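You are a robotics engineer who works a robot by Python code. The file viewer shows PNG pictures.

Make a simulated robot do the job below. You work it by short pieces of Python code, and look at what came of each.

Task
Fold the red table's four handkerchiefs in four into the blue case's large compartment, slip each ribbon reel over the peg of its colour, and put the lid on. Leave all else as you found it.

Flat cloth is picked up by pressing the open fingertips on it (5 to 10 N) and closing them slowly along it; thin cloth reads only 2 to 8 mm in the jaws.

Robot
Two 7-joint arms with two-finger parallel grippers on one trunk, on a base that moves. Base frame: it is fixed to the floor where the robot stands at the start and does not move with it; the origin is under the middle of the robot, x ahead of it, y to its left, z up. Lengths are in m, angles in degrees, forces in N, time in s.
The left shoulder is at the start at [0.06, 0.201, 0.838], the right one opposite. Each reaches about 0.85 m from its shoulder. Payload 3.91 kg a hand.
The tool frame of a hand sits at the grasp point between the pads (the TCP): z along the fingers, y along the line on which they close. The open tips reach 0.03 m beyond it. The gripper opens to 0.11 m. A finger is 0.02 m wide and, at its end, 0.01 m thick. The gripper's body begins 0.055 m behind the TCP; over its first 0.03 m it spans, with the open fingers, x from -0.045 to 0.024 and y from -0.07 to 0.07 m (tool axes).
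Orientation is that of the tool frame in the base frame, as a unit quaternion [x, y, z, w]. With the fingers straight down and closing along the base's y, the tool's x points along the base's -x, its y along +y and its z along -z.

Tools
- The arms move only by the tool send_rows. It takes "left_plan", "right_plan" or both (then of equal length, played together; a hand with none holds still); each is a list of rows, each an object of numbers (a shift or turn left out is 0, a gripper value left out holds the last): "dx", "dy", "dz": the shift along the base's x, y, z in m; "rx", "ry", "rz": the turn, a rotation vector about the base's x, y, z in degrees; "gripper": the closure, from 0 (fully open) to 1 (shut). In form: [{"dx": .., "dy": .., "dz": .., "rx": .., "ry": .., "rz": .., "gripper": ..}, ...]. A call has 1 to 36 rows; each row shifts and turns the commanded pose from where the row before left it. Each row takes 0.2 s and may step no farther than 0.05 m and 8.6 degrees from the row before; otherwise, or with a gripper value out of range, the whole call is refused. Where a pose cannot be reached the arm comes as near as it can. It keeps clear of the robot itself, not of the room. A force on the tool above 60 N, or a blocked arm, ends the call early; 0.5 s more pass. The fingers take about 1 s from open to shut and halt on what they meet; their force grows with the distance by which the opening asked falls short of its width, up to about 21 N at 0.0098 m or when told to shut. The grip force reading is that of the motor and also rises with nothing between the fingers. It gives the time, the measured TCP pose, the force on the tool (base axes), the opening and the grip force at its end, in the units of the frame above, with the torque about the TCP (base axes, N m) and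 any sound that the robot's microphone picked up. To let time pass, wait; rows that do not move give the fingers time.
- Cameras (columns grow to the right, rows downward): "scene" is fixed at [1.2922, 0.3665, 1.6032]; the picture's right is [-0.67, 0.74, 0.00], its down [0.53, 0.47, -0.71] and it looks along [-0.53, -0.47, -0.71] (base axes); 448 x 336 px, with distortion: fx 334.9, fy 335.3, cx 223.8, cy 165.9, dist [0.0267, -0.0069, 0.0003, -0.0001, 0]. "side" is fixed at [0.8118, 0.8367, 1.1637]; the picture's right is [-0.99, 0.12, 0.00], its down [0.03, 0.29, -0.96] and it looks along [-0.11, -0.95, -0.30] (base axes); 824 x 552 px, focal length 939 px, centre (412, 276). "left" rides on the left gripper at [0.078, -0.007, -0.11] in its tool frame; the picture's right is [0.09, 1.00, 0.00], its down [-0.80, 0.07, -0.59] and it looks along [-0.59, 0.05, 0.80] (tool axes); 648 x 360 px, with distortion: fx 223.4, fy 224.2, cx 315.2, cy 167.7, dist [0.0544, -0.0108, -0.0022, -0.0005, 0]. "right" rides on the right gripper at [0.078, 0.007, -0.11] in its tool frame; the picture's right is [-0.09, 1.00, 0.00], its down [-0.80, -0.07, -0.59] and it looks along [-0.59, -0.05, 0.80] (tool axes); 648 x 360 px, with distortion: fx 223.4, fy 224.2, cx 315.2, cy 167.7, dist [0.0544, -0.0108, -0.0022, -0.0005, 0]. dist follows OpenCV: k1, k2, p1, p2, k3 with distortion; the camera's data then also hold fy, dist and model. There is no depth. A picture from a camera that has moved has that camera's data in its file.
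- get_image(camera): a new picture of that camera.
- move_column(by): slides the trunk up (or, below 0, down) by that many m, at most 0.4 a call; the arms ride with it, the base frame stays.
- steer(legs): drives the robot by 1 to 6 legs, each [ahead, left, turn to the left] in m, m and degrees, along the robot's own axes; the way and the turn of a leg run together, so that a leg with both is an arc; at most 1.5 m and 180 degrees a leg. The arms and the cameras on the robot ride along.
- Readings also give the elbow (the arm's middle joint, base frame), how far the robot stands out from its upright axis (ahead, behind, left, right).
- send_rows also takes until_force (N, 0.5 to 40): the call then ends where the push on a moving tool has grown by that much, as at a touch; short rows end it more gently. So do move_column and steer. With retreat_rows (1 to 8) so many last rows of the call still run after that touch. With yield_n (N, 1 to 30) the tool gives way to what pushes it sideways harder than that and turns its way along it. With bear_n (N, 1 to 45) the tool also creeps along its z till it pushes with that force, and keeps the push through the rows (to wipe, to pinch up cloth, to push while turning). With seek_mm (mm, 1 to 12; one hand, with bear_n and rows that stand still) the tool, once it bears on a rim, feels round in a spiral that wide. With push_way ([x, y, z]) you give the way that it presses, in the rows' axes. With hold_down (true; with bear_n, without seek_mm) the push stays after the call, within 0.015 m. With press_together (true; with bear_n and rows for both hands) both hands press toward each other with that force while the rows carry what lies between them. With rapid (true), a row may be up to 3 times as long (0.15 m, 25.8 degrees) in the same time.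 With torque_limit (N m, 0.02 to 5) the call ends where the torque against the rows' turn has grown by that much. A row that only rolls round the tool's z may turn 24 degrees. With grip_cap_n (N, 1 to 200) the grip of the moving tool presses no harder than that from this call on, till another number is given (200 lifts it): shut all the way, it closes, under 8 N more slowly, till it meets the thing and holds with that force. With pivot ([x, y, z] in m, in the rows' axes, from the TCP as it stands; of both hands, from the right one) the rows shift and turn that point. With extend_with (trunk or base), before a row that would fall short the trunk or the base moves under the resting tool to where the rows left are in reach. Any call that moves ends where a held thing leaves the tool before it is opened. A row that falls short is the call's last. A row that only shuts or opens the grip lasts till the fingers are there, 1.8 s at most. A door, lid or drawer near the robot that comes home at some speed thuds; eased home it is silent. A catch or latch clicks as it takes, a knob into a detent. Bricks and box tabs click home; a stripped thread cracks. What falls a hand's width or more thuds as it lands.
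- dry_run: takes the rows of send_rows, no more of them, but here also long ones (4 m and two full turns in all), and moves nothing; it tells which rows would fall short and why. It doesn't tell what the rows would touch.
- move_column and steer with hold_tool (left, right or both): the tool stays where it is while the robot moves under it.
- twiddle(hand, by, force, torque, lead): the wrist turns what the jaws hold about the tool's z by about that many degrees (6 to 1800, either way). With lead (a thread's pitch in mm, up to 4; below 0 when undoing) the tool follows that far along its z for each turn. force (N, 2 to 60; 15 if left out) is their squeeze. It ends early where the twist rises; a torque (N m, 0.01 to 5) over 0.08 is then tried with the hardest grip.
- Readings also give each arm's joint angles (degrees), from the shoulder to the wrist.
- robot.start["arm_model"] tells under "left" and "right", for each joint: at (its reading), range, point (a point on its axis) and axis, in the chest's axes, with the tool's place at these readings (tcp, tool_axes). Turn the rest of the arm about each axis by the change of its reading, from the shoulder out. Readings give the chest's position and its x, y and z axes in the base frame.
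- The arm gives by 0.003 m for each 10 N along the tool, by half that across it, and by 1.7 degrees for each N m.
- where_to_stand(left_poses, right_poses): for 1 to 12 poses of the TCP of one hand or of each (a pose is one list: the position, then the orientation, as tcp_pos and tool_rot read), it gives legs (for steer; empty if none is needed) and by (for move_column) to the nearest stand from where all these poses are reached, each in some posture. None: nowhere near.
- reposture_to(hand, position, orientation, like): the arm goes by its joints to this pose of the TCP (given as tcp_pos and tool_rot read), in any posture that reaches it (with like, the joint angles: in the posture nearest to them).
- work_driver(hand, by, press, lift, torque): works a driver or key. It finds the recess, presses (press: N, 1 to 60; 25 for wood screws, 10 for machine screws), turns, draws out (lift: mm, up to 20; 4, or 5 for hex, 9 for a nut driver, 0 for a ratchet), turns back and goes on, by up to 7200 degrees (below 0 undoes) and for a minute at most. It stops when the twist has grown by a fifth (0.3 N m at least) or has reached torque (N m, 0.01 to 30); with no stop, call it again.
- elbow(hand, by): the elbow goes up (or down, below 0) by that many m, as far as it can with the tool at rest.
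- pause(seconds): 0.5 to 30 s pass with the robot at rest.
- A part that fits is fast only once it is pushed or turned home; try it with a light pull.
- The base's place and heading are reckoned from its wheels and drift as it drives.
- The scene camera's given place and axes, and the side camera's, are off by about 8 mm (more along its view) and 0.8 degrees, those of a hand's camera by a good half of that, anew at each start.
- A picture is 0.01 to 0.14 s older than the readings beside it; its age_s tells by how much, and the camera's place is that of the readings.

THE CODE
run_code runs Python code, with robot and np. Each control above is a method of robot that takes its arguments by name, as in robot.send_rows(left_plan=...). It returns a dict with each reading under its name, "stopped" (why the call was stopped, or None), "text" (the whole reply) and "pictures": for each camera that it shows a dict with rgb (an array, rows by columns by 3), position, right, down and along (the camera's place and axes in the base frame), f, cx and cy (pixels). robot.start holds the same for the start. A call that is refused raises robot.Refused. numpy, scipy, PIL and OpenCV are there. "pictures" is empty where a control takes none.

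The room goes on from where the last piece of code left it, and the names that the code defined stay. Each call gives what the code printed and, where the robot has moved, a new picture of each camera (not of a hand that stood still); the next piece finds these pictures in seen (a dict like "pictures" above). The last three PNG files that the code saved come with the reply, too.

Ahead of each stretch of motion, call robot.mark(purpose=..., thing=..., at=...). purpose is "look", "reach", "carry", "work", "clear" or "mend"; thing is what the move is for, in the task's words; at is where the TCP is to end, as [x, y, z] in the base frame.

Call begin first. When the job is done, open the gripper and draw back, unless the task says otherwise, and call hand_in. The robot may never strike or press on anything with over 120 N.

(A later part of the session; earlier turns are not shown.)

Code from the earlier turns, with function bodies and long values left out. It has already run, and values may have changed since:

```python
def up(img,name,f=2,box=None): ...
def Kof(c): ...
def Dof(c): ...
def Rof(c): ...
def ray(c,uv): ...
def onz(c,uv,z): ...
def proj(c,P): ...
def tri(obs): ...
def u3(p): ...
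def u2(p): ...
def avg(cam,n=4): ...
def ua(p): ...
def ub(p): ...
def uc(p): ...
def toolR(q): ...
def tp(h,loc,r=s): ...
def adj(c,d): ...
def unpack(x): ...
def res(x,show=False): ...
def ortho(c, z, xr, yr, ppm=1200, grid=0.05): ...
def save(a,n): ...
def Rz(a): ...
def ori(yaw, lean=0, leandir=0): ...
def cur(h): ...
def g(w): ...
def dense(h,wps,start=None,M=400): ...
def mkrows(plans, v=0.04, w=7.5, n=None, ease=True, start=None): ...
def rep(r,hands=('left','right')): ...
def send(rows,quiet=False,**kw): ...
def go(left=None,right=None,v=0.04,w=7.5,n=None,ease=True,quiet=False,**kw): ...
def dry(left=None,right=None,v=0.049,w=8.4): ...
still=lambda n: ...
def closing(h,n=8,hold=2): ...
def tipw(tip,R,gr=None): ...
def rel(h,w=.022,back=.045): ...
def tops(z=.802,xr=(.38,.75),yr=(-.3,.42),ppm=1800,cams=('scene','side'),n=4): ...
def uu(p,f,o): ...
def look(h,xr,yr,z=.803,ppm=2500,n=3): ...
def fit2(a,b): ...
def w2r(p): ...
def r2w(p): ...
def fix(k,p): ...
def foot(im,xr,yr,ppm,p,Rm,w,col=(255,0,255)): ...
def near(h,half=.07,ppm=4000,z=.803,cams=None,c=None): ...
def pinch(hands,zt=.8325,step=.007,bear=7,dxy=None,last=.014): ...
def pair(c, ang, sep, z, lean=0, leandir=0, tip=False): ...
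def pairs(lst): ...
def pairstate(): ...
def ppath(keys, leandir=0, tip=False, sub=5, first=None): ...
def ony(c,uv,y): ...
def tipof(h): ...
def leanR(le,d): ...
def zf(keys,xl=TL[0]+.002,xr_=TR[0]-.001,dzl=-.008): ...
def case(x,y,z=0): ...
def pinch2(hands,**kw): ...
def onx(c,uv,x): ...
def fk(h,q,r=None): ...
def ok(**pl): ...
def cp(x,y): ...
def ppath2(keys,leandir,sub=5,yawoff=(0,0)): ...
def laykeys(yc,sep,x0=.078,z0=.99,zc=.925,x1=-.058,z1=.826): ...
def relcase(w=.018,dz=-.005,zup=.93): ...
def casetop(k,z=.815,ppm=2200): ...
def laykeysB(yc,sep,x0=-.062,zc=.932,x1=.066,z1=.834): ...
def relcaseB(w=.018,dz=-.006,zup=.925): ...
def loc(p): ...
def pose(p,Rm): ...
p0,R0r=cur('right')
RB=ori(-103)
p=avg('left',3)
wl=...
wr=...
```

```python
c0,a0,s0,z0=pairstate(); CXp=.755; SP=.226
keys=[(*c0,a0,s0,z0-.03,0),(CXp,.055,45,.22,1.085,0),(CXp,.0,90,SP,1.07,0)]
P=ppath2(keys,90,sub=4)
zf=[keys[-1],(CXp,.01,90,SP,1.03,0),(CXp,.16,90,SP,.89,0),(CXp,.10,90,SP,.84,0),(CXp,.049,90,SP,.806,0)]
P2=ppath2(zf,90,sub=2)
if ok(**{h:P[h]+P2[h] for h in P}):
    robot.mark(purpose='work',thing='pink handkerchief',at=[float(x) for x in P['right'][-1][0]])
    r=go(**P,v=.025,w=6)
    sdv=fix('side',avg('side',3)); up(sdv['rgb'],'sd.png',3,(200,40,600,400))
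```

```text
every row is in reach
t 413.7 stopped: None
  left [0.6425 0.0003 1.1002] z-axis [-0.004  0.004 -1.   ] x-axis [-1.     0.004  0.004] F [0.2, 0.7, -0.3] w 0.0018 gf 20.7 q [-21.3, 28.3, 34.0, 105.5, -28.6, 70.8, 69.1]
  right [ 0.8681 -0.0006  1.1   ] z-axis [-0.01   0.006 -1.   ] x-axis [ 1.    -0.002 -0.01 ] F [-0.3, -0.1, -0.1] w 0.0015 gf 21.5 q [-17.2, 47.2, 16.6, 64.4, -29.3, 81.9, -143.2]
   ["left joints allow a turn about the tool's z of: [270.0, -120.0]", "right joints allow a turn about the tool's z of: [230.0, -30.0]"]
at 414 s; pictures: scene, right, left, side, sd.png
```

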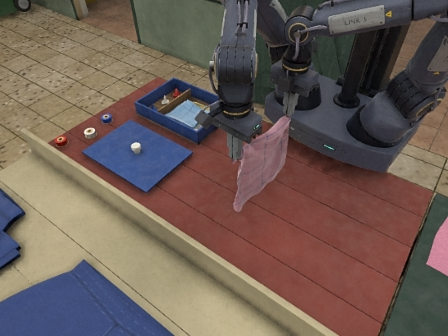

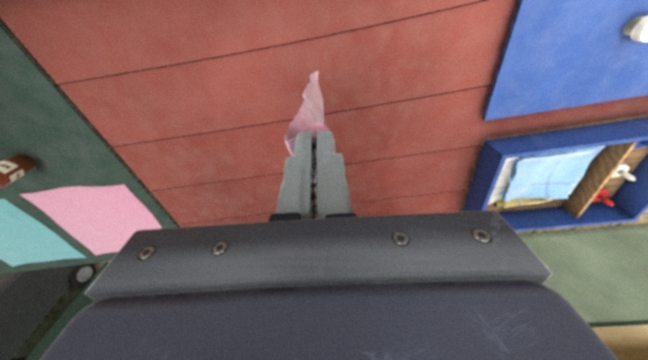

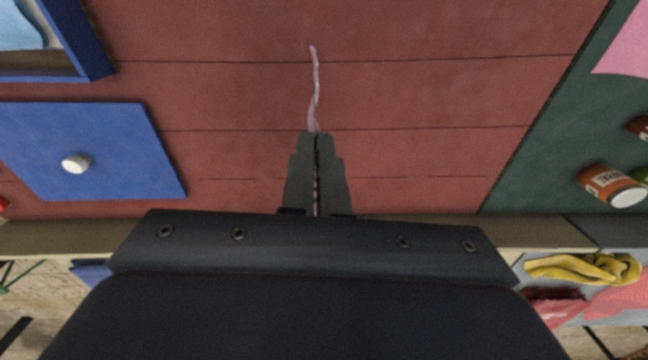

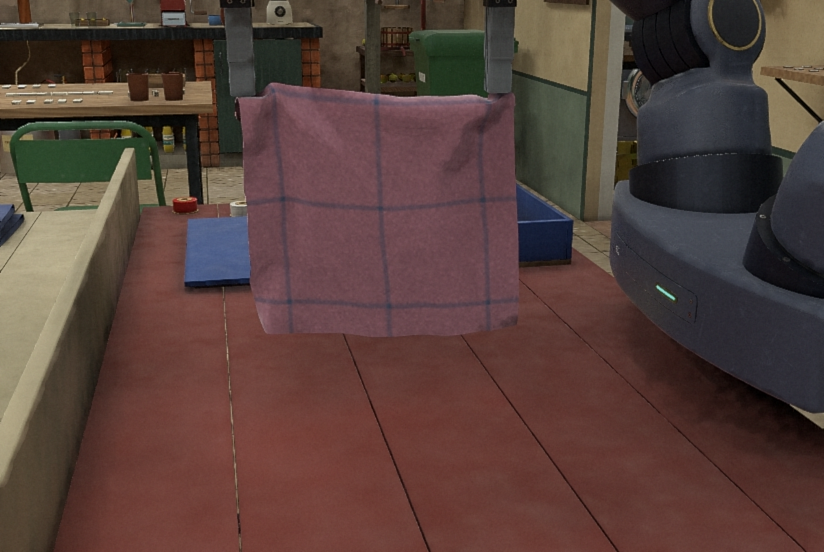

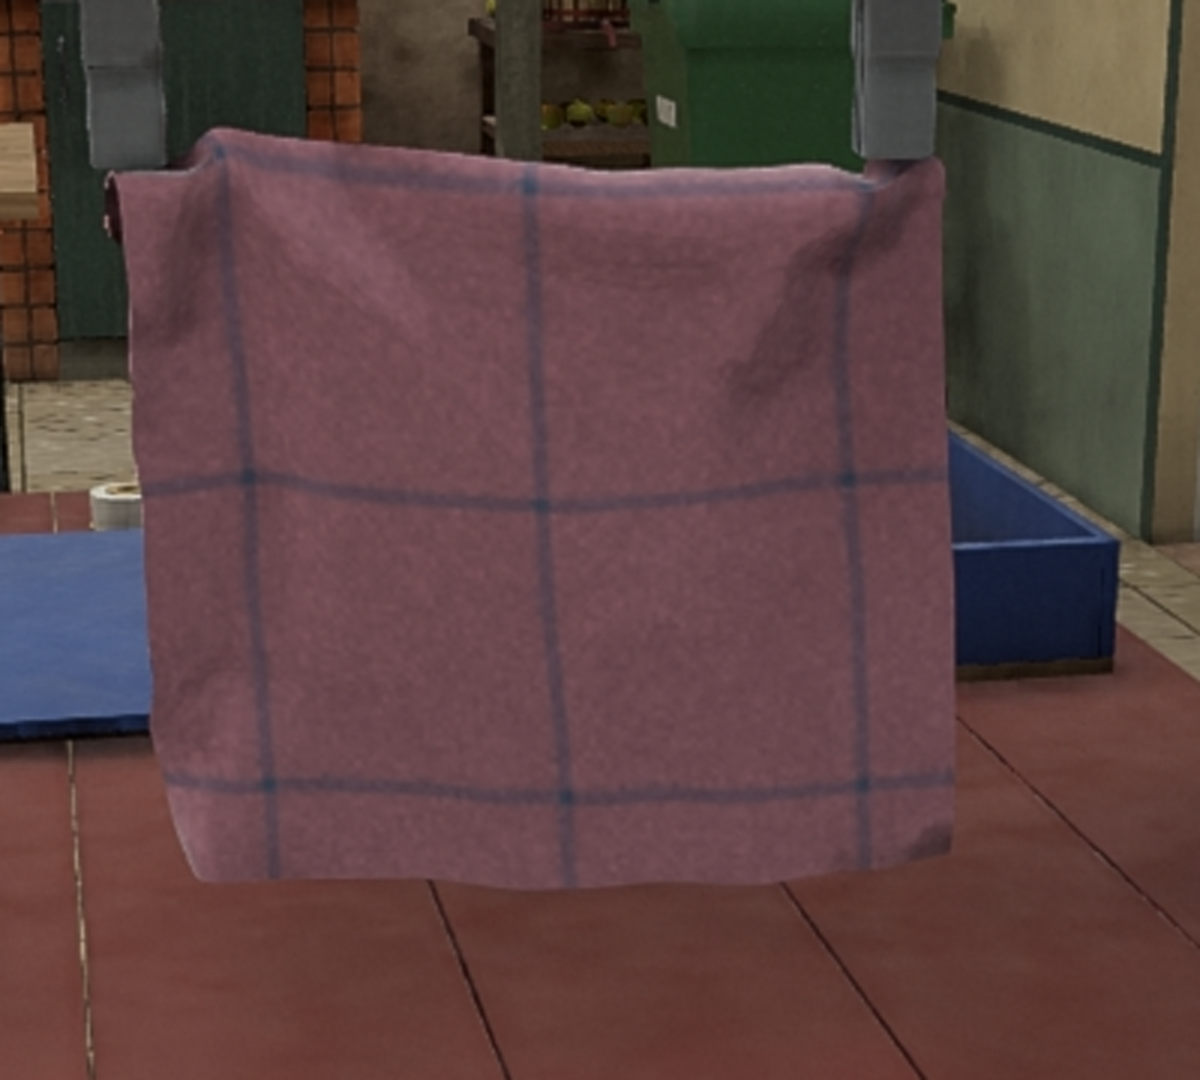

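```python
for nm,uv in (('hemR',(275,880)),('hemM',(570,888)),('hemL',(866,868)),('cornL',(950,850)),('midR',(250,478)),('midM',(542,506)),('midL',(848,480)),('topM',(531,184)),('topR',(222,152)),('topL',(866,188)),('tipR',(128,168)),('tipL',(898,158)),('edgeR',(140,490)),('edgeL',(948,476))):
    print(nm,np.round(ony(sdv,(200+uv[0]/3,40+uv[1]/3),.003),4))
sc=avg('scene',5); up(sc['rgb'],'sc.png',10,(205,95,315,225))
pr=avg('right',3);pl=avg('left',3); up(np.concatenate([pr['rgb'][30:170,265:365],pl['rgb'][30:170,265:365]],1),'r.png',7)
```

```text
hemR [[0.8312 0.003  0.8478]]
hemM [[0.7385 0.003  0.8413]]
hemL [[0.6433 0.003  0.8443]]
cornL [[0.616  0.003  0.8493]]
midR [[0.8341 0.003  0.9764]]
midM [[0.7466 0.003  0.9657]]
midL [[0.6525 0.003  0.9716]]
topM [[0.7492 0.003  1.0625]]
topR [[0.8385 0.003  1.0726]]
topL [[0.6494 0.003  1.0603]]
tipR [[0.8655 0.003  1.0683]]
tipL [[0.64  0.003 1.069]]
edgeR [[0.8667 0.003  0.9735]]
edgeL [[0.6213 0.003  0.9722]]
at 414 s; pictures: sc.png, r.png
```

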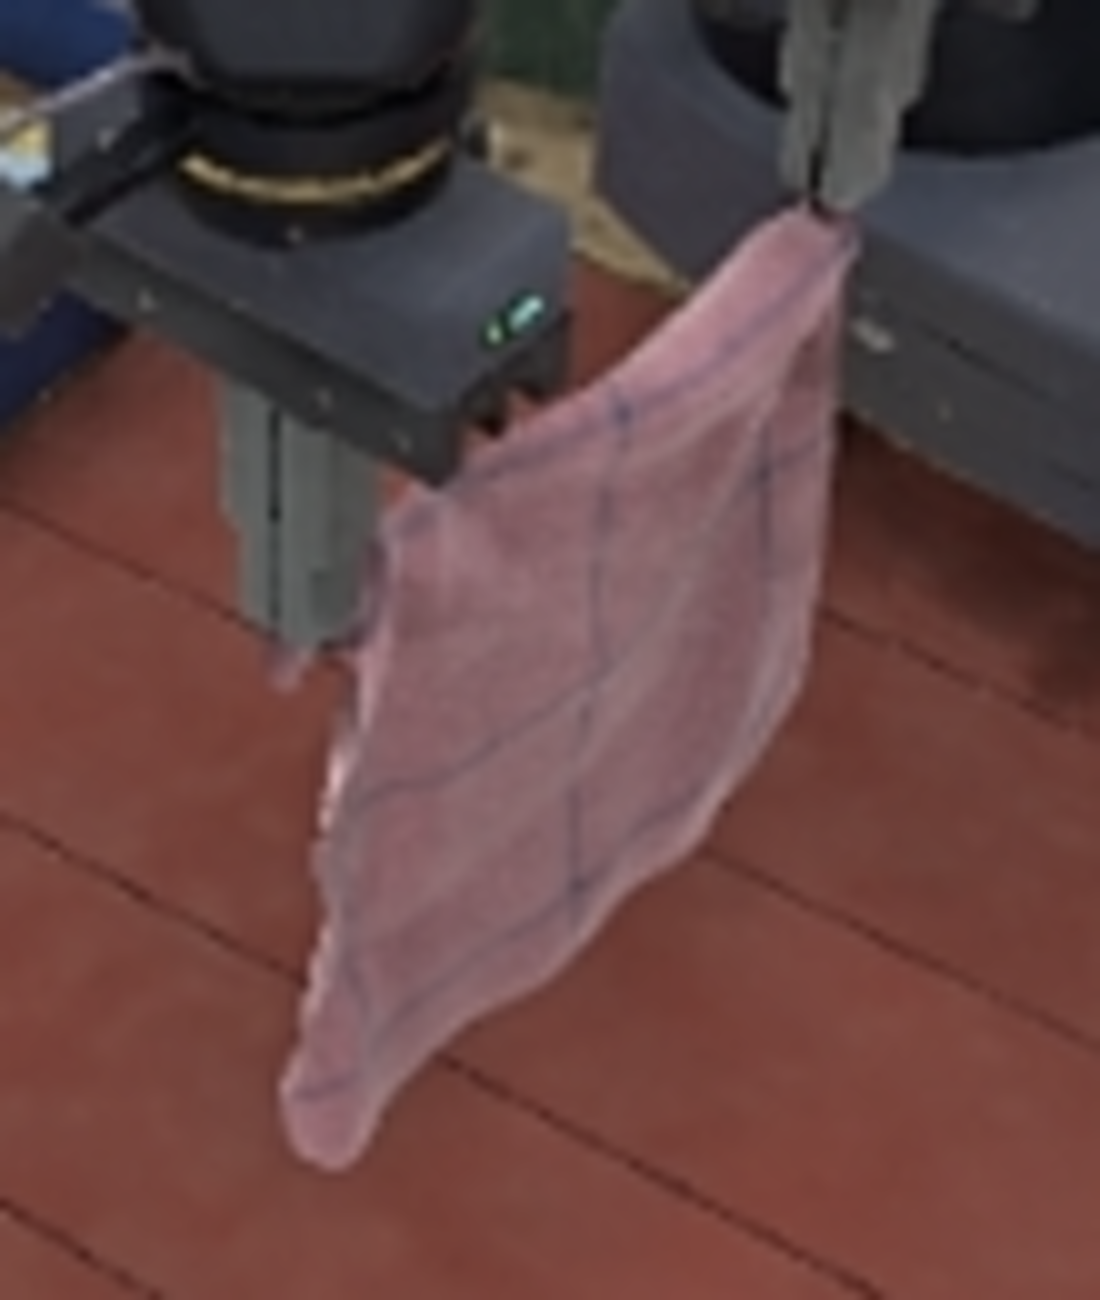

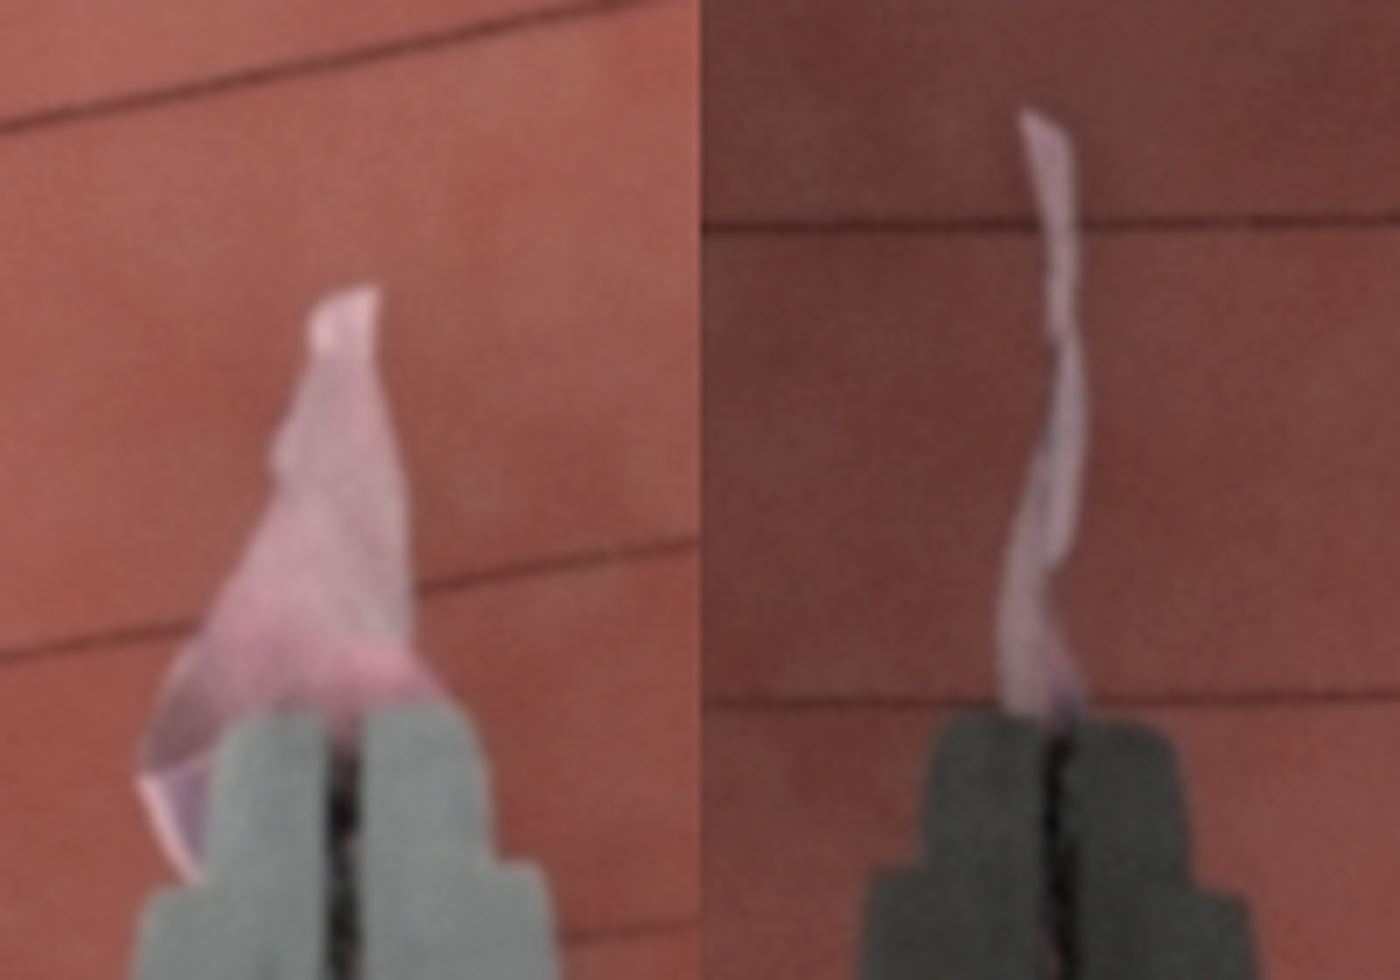

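```python
c0,a0,s0,z0=pairstate(); SP=.227
zf=[(*c0,90,s0,z0-.03,0),(CXp,.005,90,SP,1.031,0),(CXp,.032,90,SP,1.011,0),(CXp,.09,90,SP,.956,0),(CXp,.152,90,SP,.897,0)]
P2=ppath2(zf,90,sub=3)
if ok(**P2):
    robot.mark(purpose='work',thing='pink handkerchief',at=[float(x) for x in P2['right'][-1][0]])
    r=go(**P2,v=.016)
    im=np.concatenate([look(h,(.59,.91),(-.04,.17),ppm=2900) for h in('left','right','scene')],1)
    save(im,'lr.png')
```

```text
every row is in reach
t 417.8 stopped: None
  left [0.6408 0.1528 0.9263] z-axis [ 0.    -0.006 -1.   ] x-axis [-1.    -0.004  0.   ] F [0.3, 0.5, -0.2] w 0.0018 gf 21.3 q [-2.4, 31.0, 16.6, 132.3, -52.0, 35.7, 65.5]
  right [0.8687 0.153  0.9267] z-axis [ 0.002 -0.002 -1.   ] x-axis [1.    0.002 0.002] F [-0.2, -0.1, 0.0] w 0.0015 gf 21.0 q [-27.5, 74.7, 14.2, 52.5, -33.2, 68.8, -131.4]
   ["left joints allow a turn about the tool's z of: [250.0, -220.0]", "right joints allow a turn about the tool's z of: [330.0, -50.0]"]
at 418 s; pictures: scene, right, left, side, lr.png
```

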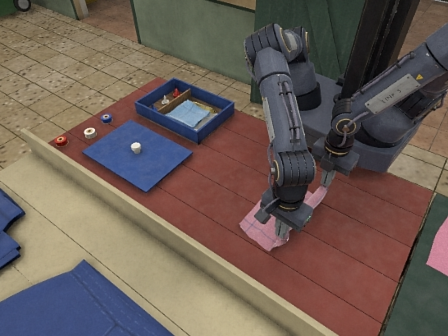

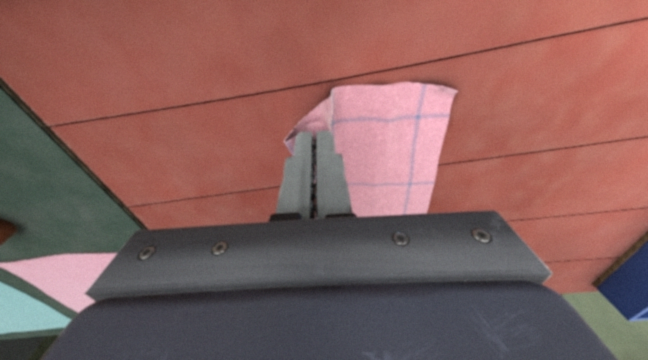

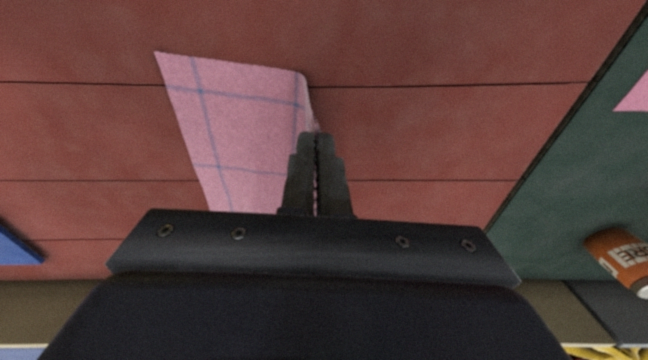

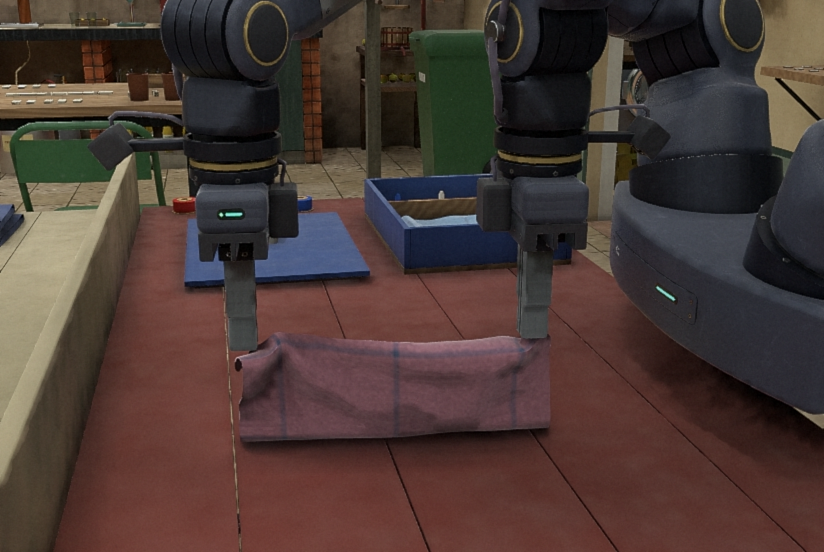

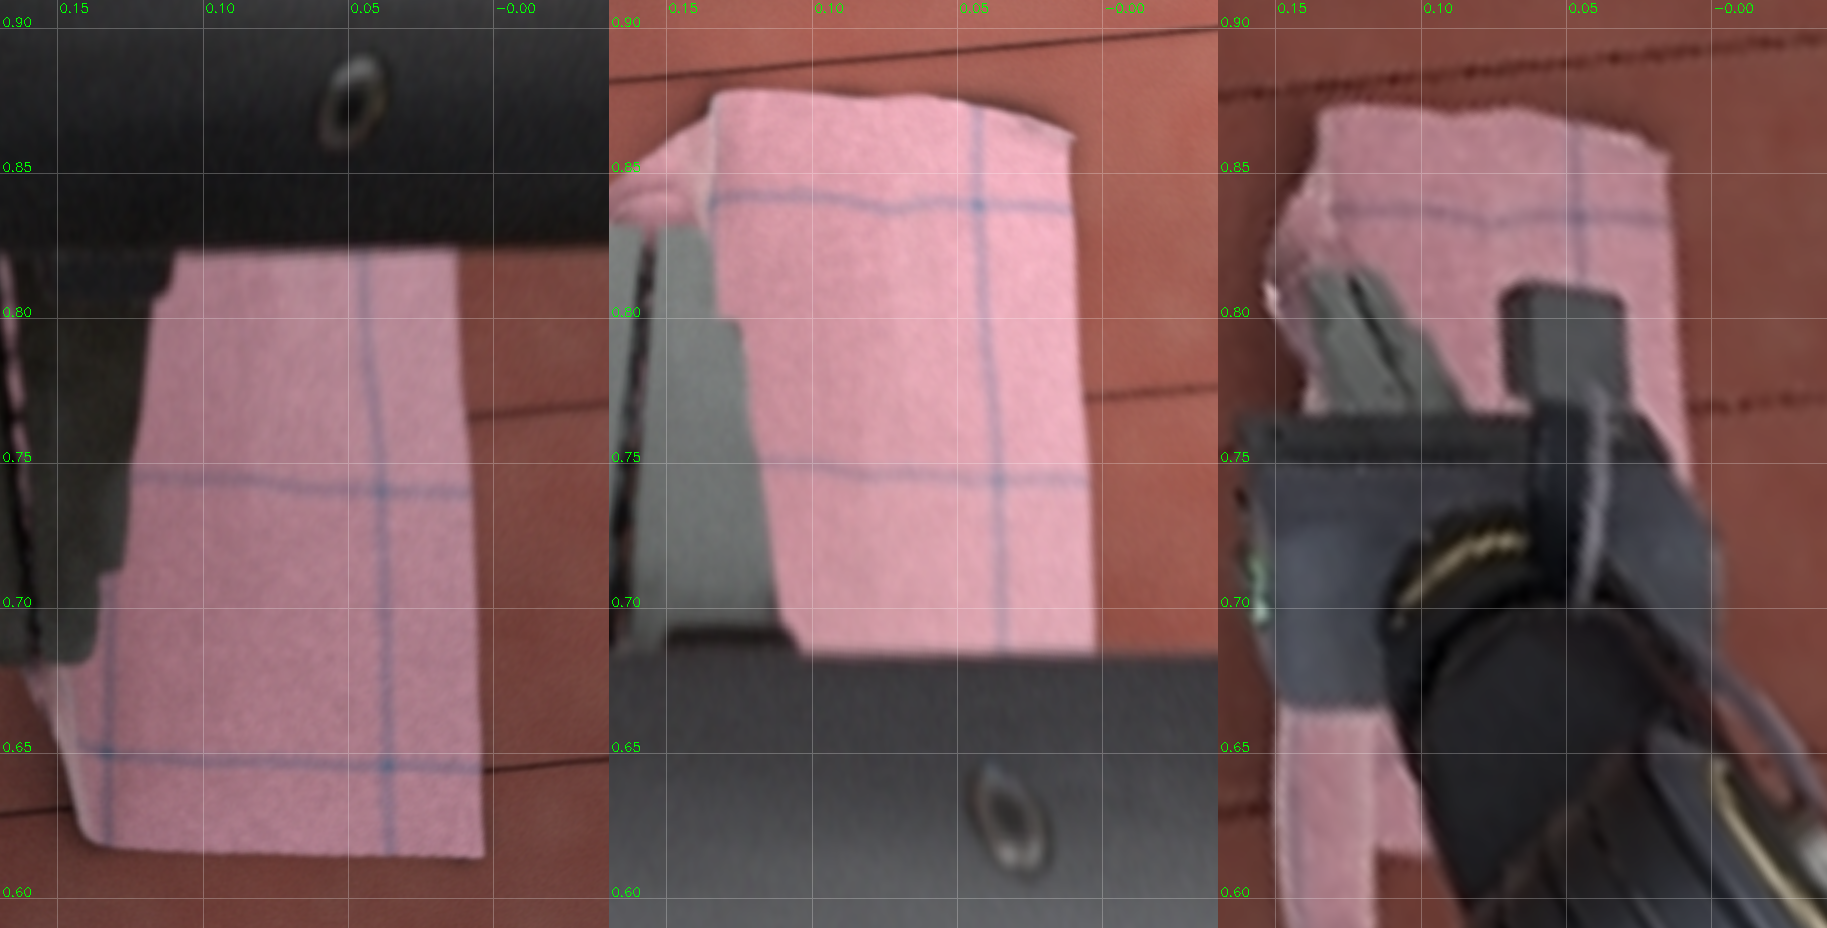

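```python
c0,a0,s0,z0=pairstate()
zf=[(*c0,90,SP,z0-.03,0),(.754,.137,90.2,SP,.873,0),(.750,.097,90.8,SP,.846,0),(.747,.058,91.4,SP,.834,0),(.746,.052,91.5,SP,.823,0),(.746,.052,91.5,SP,.809,0)]
P2=ppath2(zf,90,sub=3)
if ok(**P2):
    robot.mark(purpose='work',thing='pink handkerchief',at=[float(x) for x in P2['right'][-1][0]])
    r=go(**P2,v=.012)
    im=np.concatenate([look(h,(.59,.91),(-.03,.17),ppm=2900,z=.806) for h in('left','right')],1)
    save(im,'lr.png')
    pr=avg('right',3);pl=avg('left',3); up(np.concatenate([pr['rgb'][70:230,170:410],pl['rgb'][70:230,220:460]],1),'r.png',3.7)
    sd=avg('side',3); up(sd['rgb'],'sd.png',4,(210,320,590,470))
```

```text
every row is in reach
t 421.2 stopped: None
  left [0.6327 0.0482 0.8397] z-axis [-0.     0.006 -1.   ] x-axis [-1.   -0.03 -0.  ] F [0.2, 1.0, 0.1] w 0.0018 gf 20.9 q [-23.7, 56.3, 7.8, 123.1, -67.0, 26.6, 97.5]
  right [0.8588 0.0539 0.8391] z-axis [ 0.    -0.002 -1.   ] x-axis [ 1.     0.026 -0.   ] F [0.0, 0.0, 0.4] w 0.0015 gf 21.1 q [-16.5, 72.1, 10.6, 71.0, -38.1, 51.5, -133.6]
   ["left joints allow a turn about the tool's z of: [270.0, -200.0]", "right joints allow a turn about the tool's z of: [260.0, -50.0]"]
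at 421 s; pictures: scene, right, left, side, lr.png, r.png, sd.png
```

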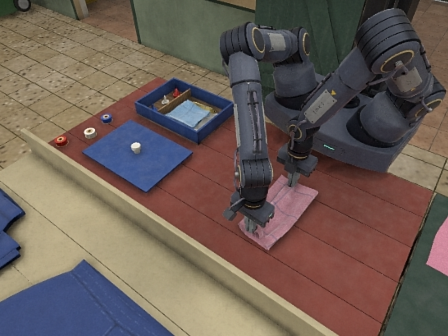

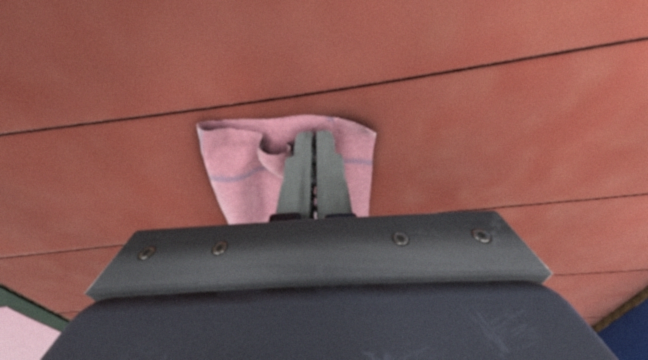

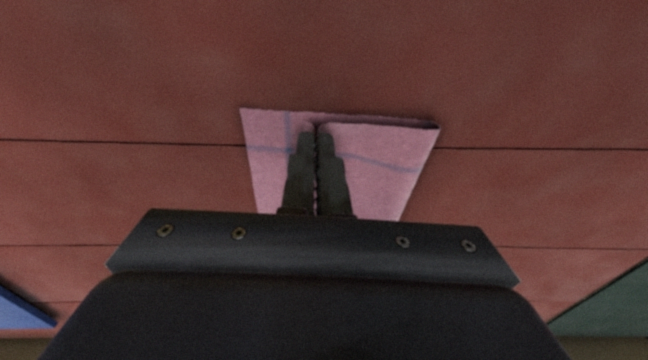

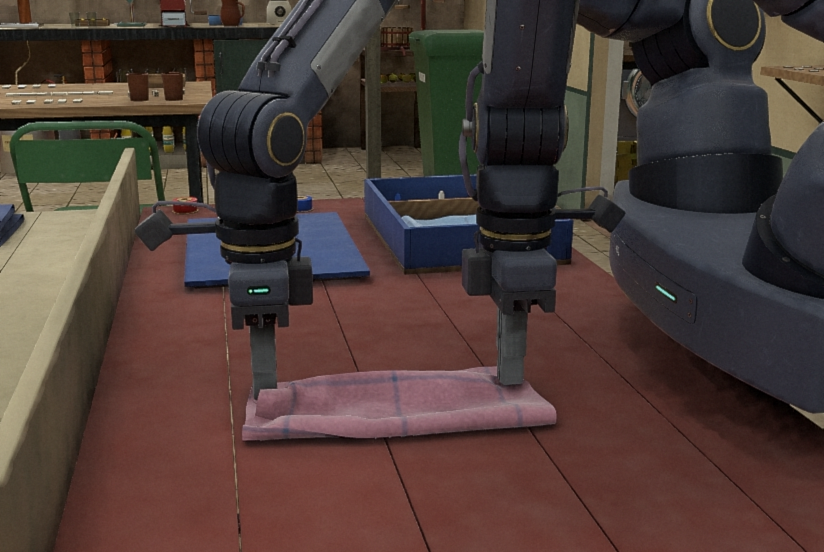

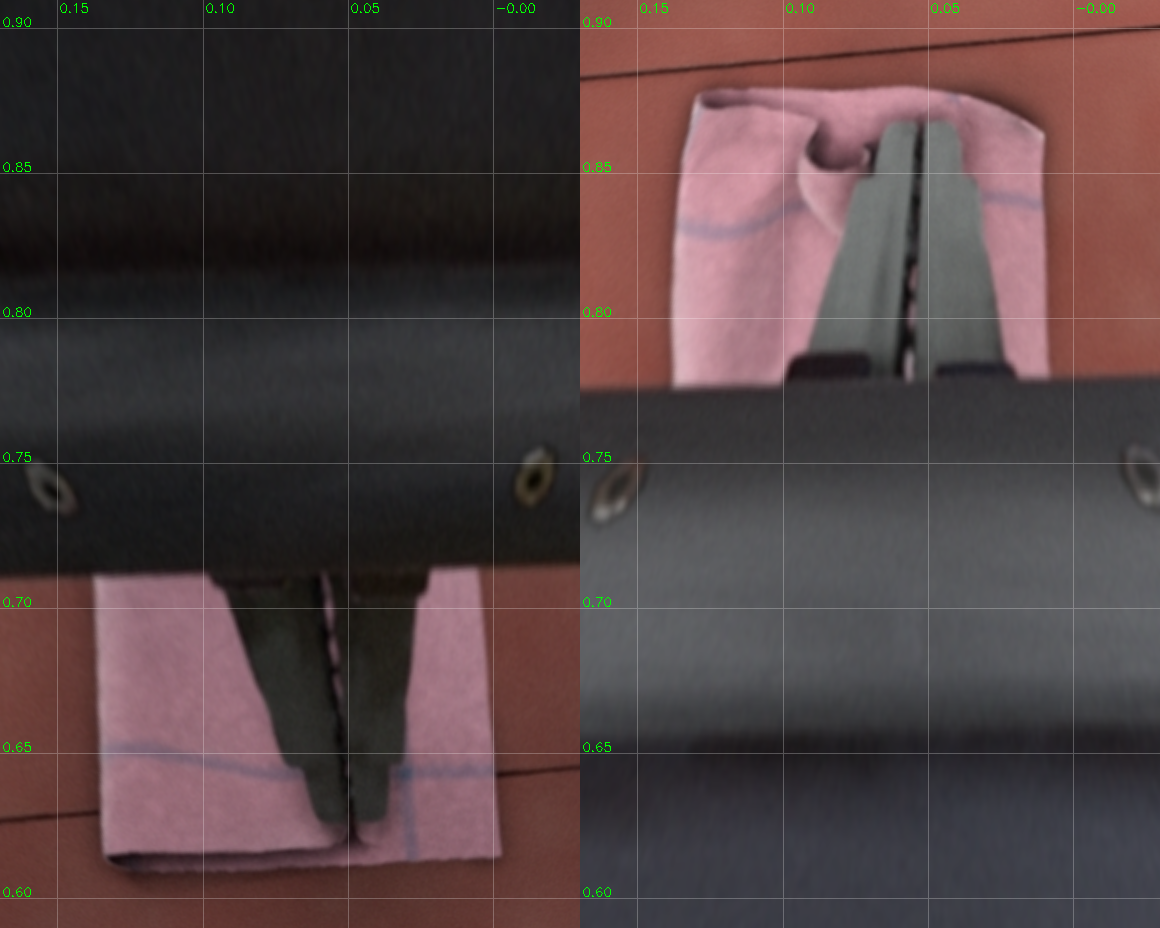

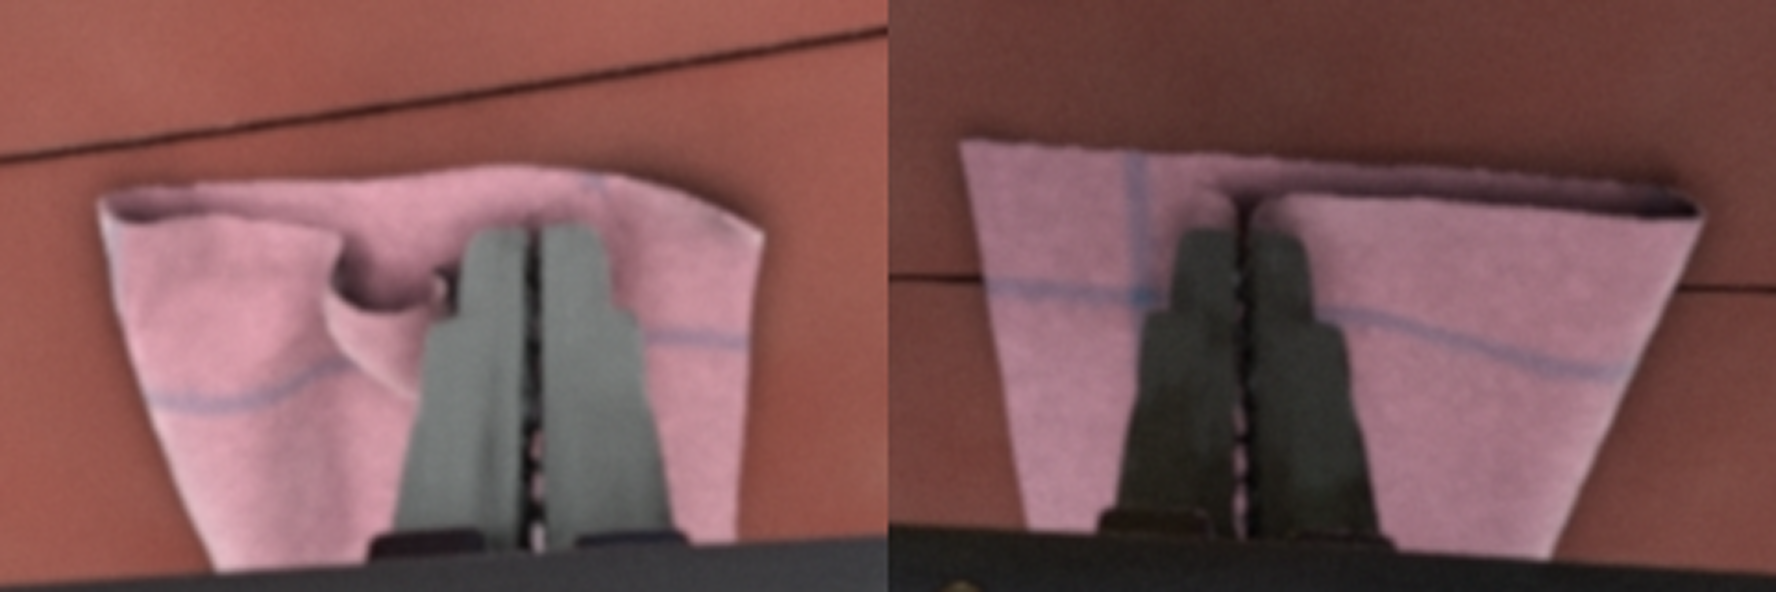

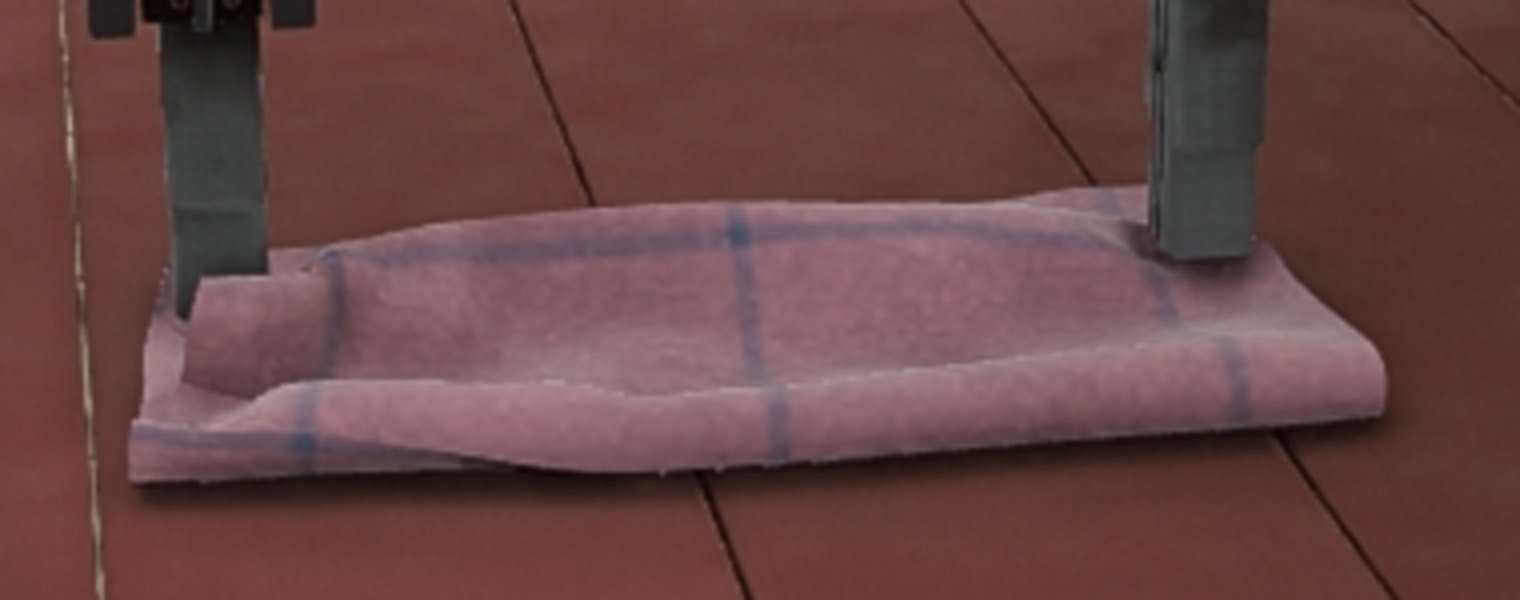

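```python
robot.mark(purpose='work',thing='pink handkerchief',at=[.859,.041,.832])
r=send({h:[dict(dz=-.005)]+still(3) for h in('left','right')},bear_n=3)
n=5
rows={'left':[dict(dy=-.0135/n,gripper=g(.002+.027*(i+1)/n)) for i in range(n)],'right':[dict(dy=-.0125/n,gripper=g(.002+.025*(i+1)/n)) for i in range(n)]}
r=send(rows)
robot.mark(purpose='clear',thing='pink handkerchief',at=[.859,.04,.875])
pl_,Rl=cur('left');pr_,Rr=cur('right')
r=go(left=[(pl_+[0,-.001,.015],Rl),(pl_+[.002,0,.04],Rl)],right=[(pr_+[0,-.001,.015],Rr),(pr_+[-.002,0,.04],Rr)],v=.02,ease=False,quiet=True)
im=np.concatenate([look(h,(.59,.91),(-.03,.17),ppm=2900,z=.806) for h in('left','right','scene')],1)
save(im,'lr.png')
sd=avg('side',3); up(sd['rgb'],'sd.png',4,(210,320,590,470))
```

```text
t 422.3 stopped: None
  left [0.6326 0.0477 0.8323] z-axis [-0.     0.004 -1.   ] x-axis [-1.    -0.028 -0.   ] F [0.3, -0.2, 5.4] w 0.0018 gf 20.9 q [-24.3, 57.6, 6.6, 122.7, -68.5, 25.2, 98.8]
  right [0.8586 0.0543 0.8325] z-axis [ 0.002 -0.002 -1.   ] x-axis [1.    0.026 0.002] F [-0.5, -0.5, 3.3] w 0.0015 gf 20.6 q [-16.5, 72.9, 10.3, 70.7, -38.4, 50.9, -133.5]
   ["left joints allow a turn about the tool's z of: [280.0, -200.0]", "right joints allow a turn about the tool's z of: [250.0, -50.0]"]
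t 423.6 stopped: None
  left [0.6326 0.0346 0.8323] z-axis [-0.002  0.004 -1.   ] x-axis [-1.    -0.028  0.002] F [0.3, 1.6, 1.9] w 0.0288 gf 0.0 q [-25.2, 58.7, 7.9, 121.0, -66.6, 26.6, 98.5]
  right [0.8589 0.0428 0.8325] z-axis [-0.     0.004 -1.   ] x-axis [1.    0.024 0.   ] F [-1.0, 1.3, 4.4] w 0.0261 gf 0.0 q [-15.1, 71.9, 10.3, 72.2, -38.6, 50.1, -134.2]
   ["left joints allow a turn about the tool's z of: [280.0, -190.0]", "right joints allow a turn about the tool's z of: [250.0, -50.0]"]
at 425 s; pictures: scene, right, left, side, lr.png, sd.png
```

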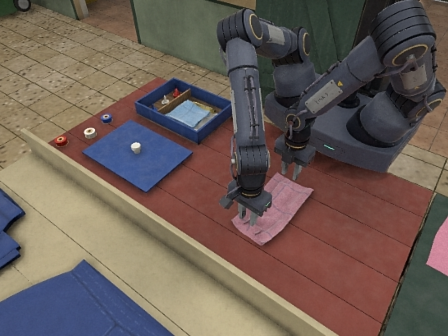

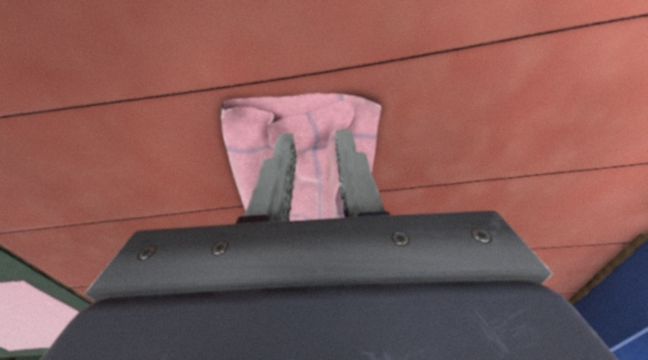

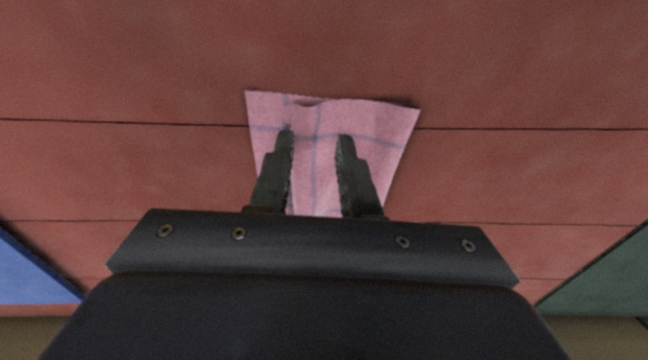

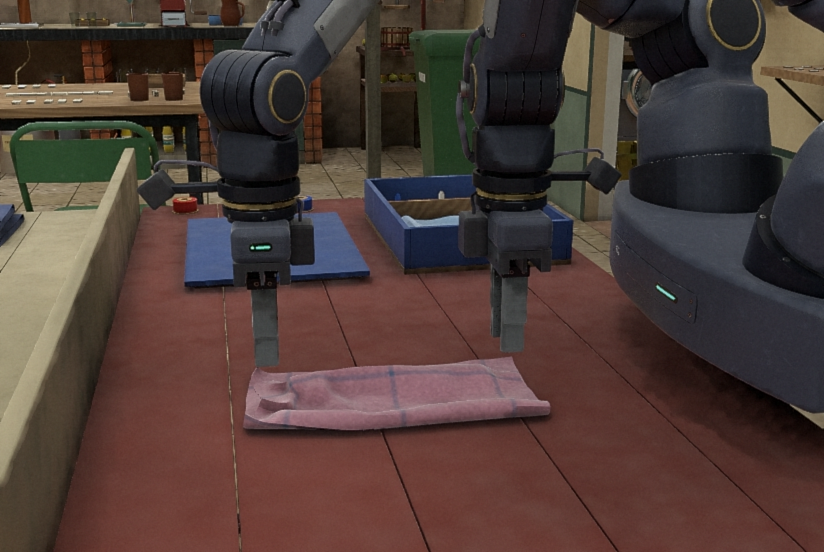

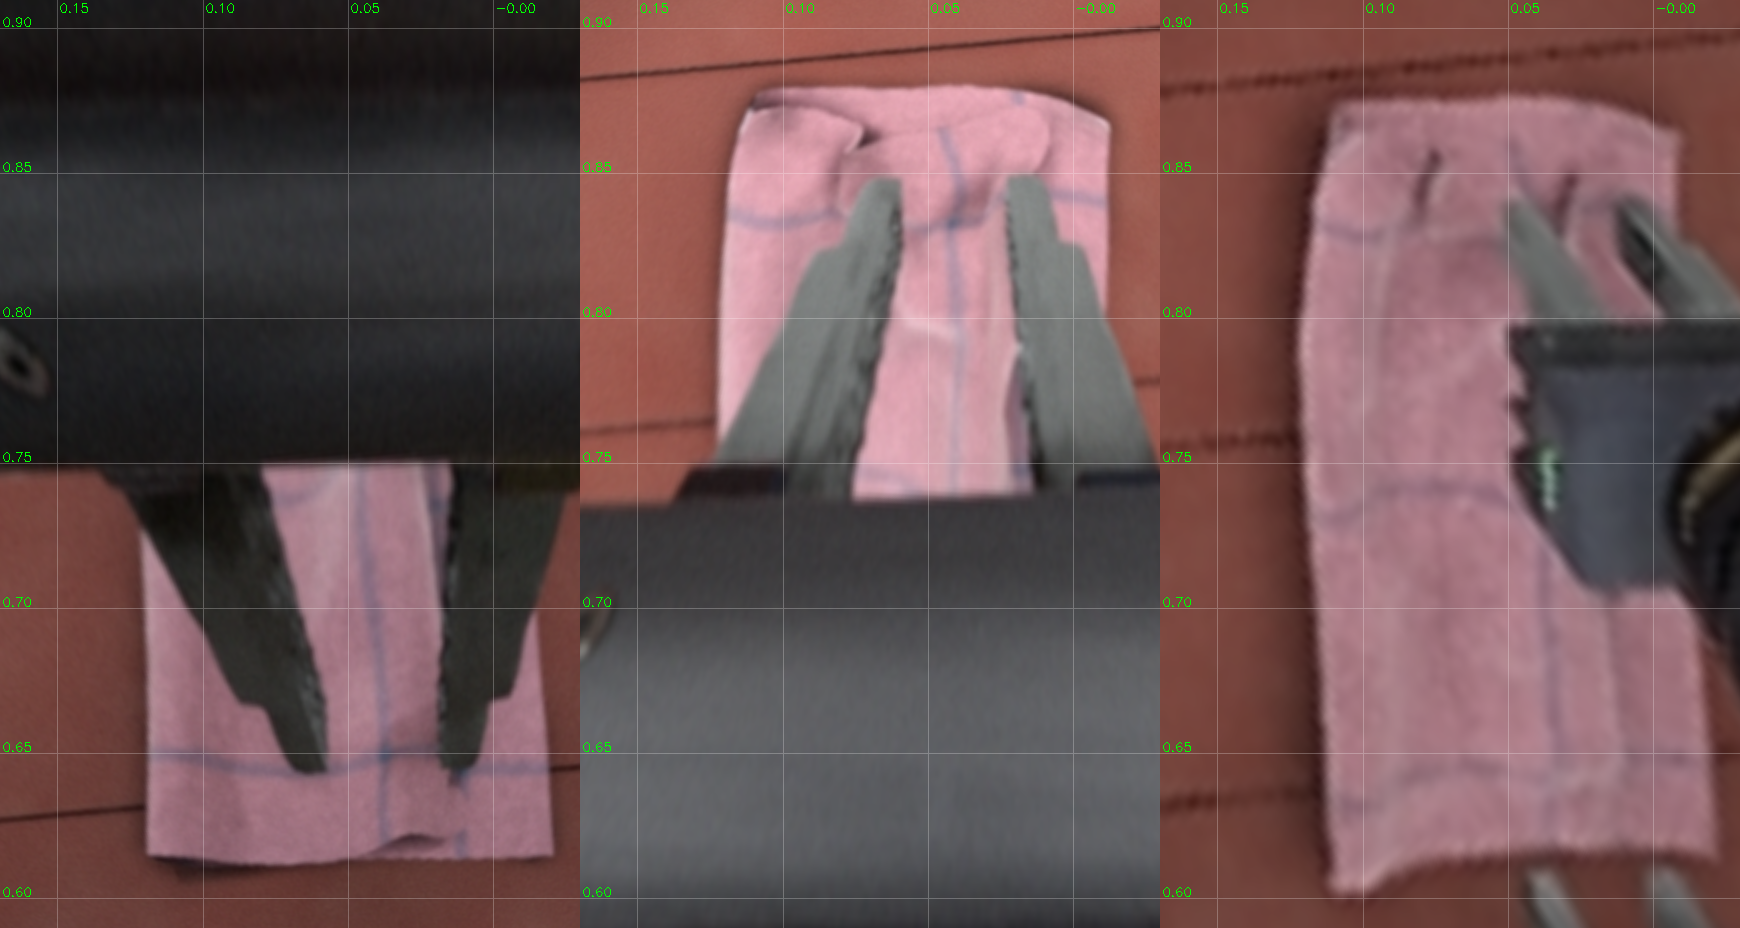

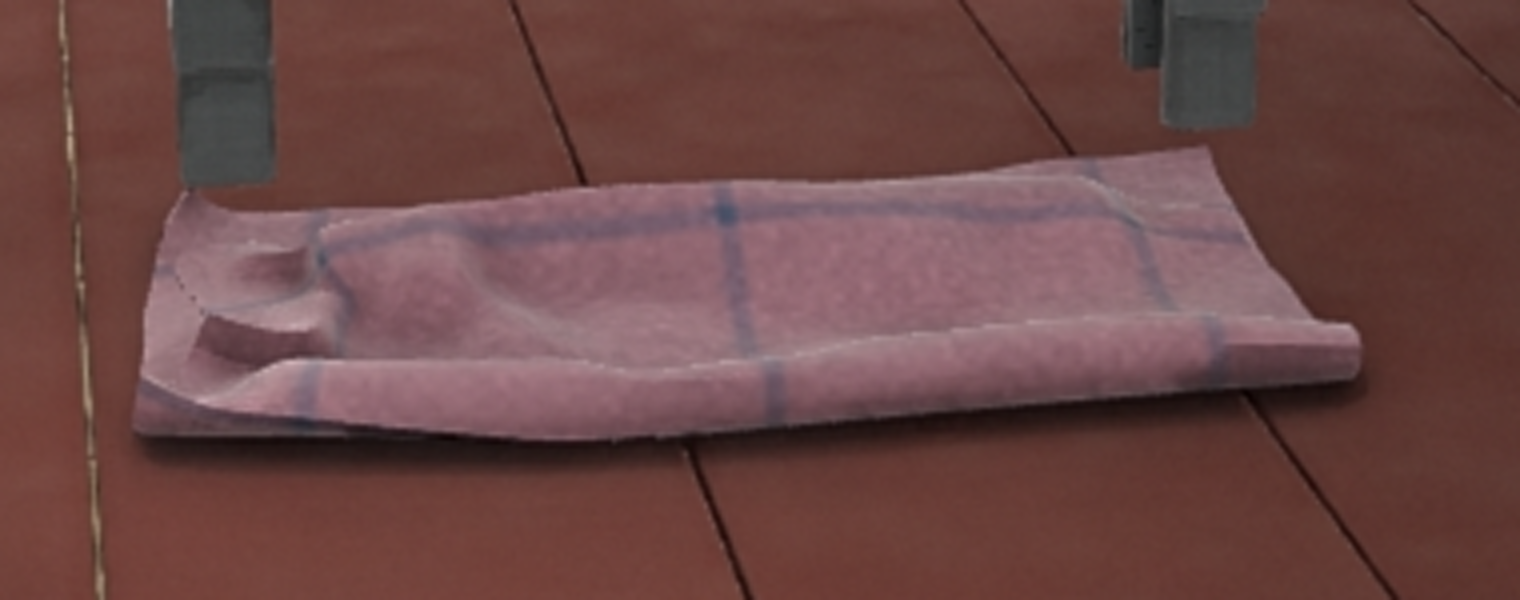

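```python
c0,a0,s0,z0=pairstate()
keys=[(*c0,a0,s0,z0-.03,0),(.746,.042,72,.195,.872,0),(.745,.046,30,.135,.878,0),(.744,.046,0,.104,.85,0)]
P=ppath2(keys,90,sub=3); n=len(P['left'])
gs=np.interp(np.arange(n),[0,5,n],[g(.029),g(.045),g(.045)])
P={h:[(p,R,float(gg)) for (p,R),gg in zip(P[h],gs)] for h in P}
if ok(**P):
    robot.mark(purpose='reach',thing='pink handkerchief',at=[float(x) for x in P['right'][-1][0]])
    r=go(**P,v=.03)
    im=np.concatenate([look(h,(.59,.91),(-.05,.15),ppm=2900,z=.806) for h in('left','right')],1)
    save(im,'lr.png')
    pr=avg('right',4); up(pr['rgb'][70:225,130:520],'r.png',4.5)
```

```text
every row is in reach
t 427.9 stopped: None
  left [0.7453 0.098  0.8789] z-axis [-0.004 -0.001 -1.   ] x-axis [-0.003  1.    -0.001] F [0.3, 1.0, -0.3] w 0.0429 gf 0.1 q [7.2, 54.7, 31.6, 108.3, -64.9, 50.9, -20.0]
  right [ 0.7446 -0.0051  0.8799] z-axis [-0.004 -0.001 -1.   ] x-axis [ 0.007 -1.     0.001] F [-0.4, -0.1, 0.1] w 0.0444 gf 0.1 q [-31.5, 53.1, -10.7, 104.6, -18.2, 32.6, -50.3]
   ["left joints allow a turn about the tool's z of: [150.0, -140.0]", "right joints allow a turn about the tool's z of: [140.0, -150.0]"]
at 428 s; pictures: scene, right, left, side, lr.png, r.png
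```

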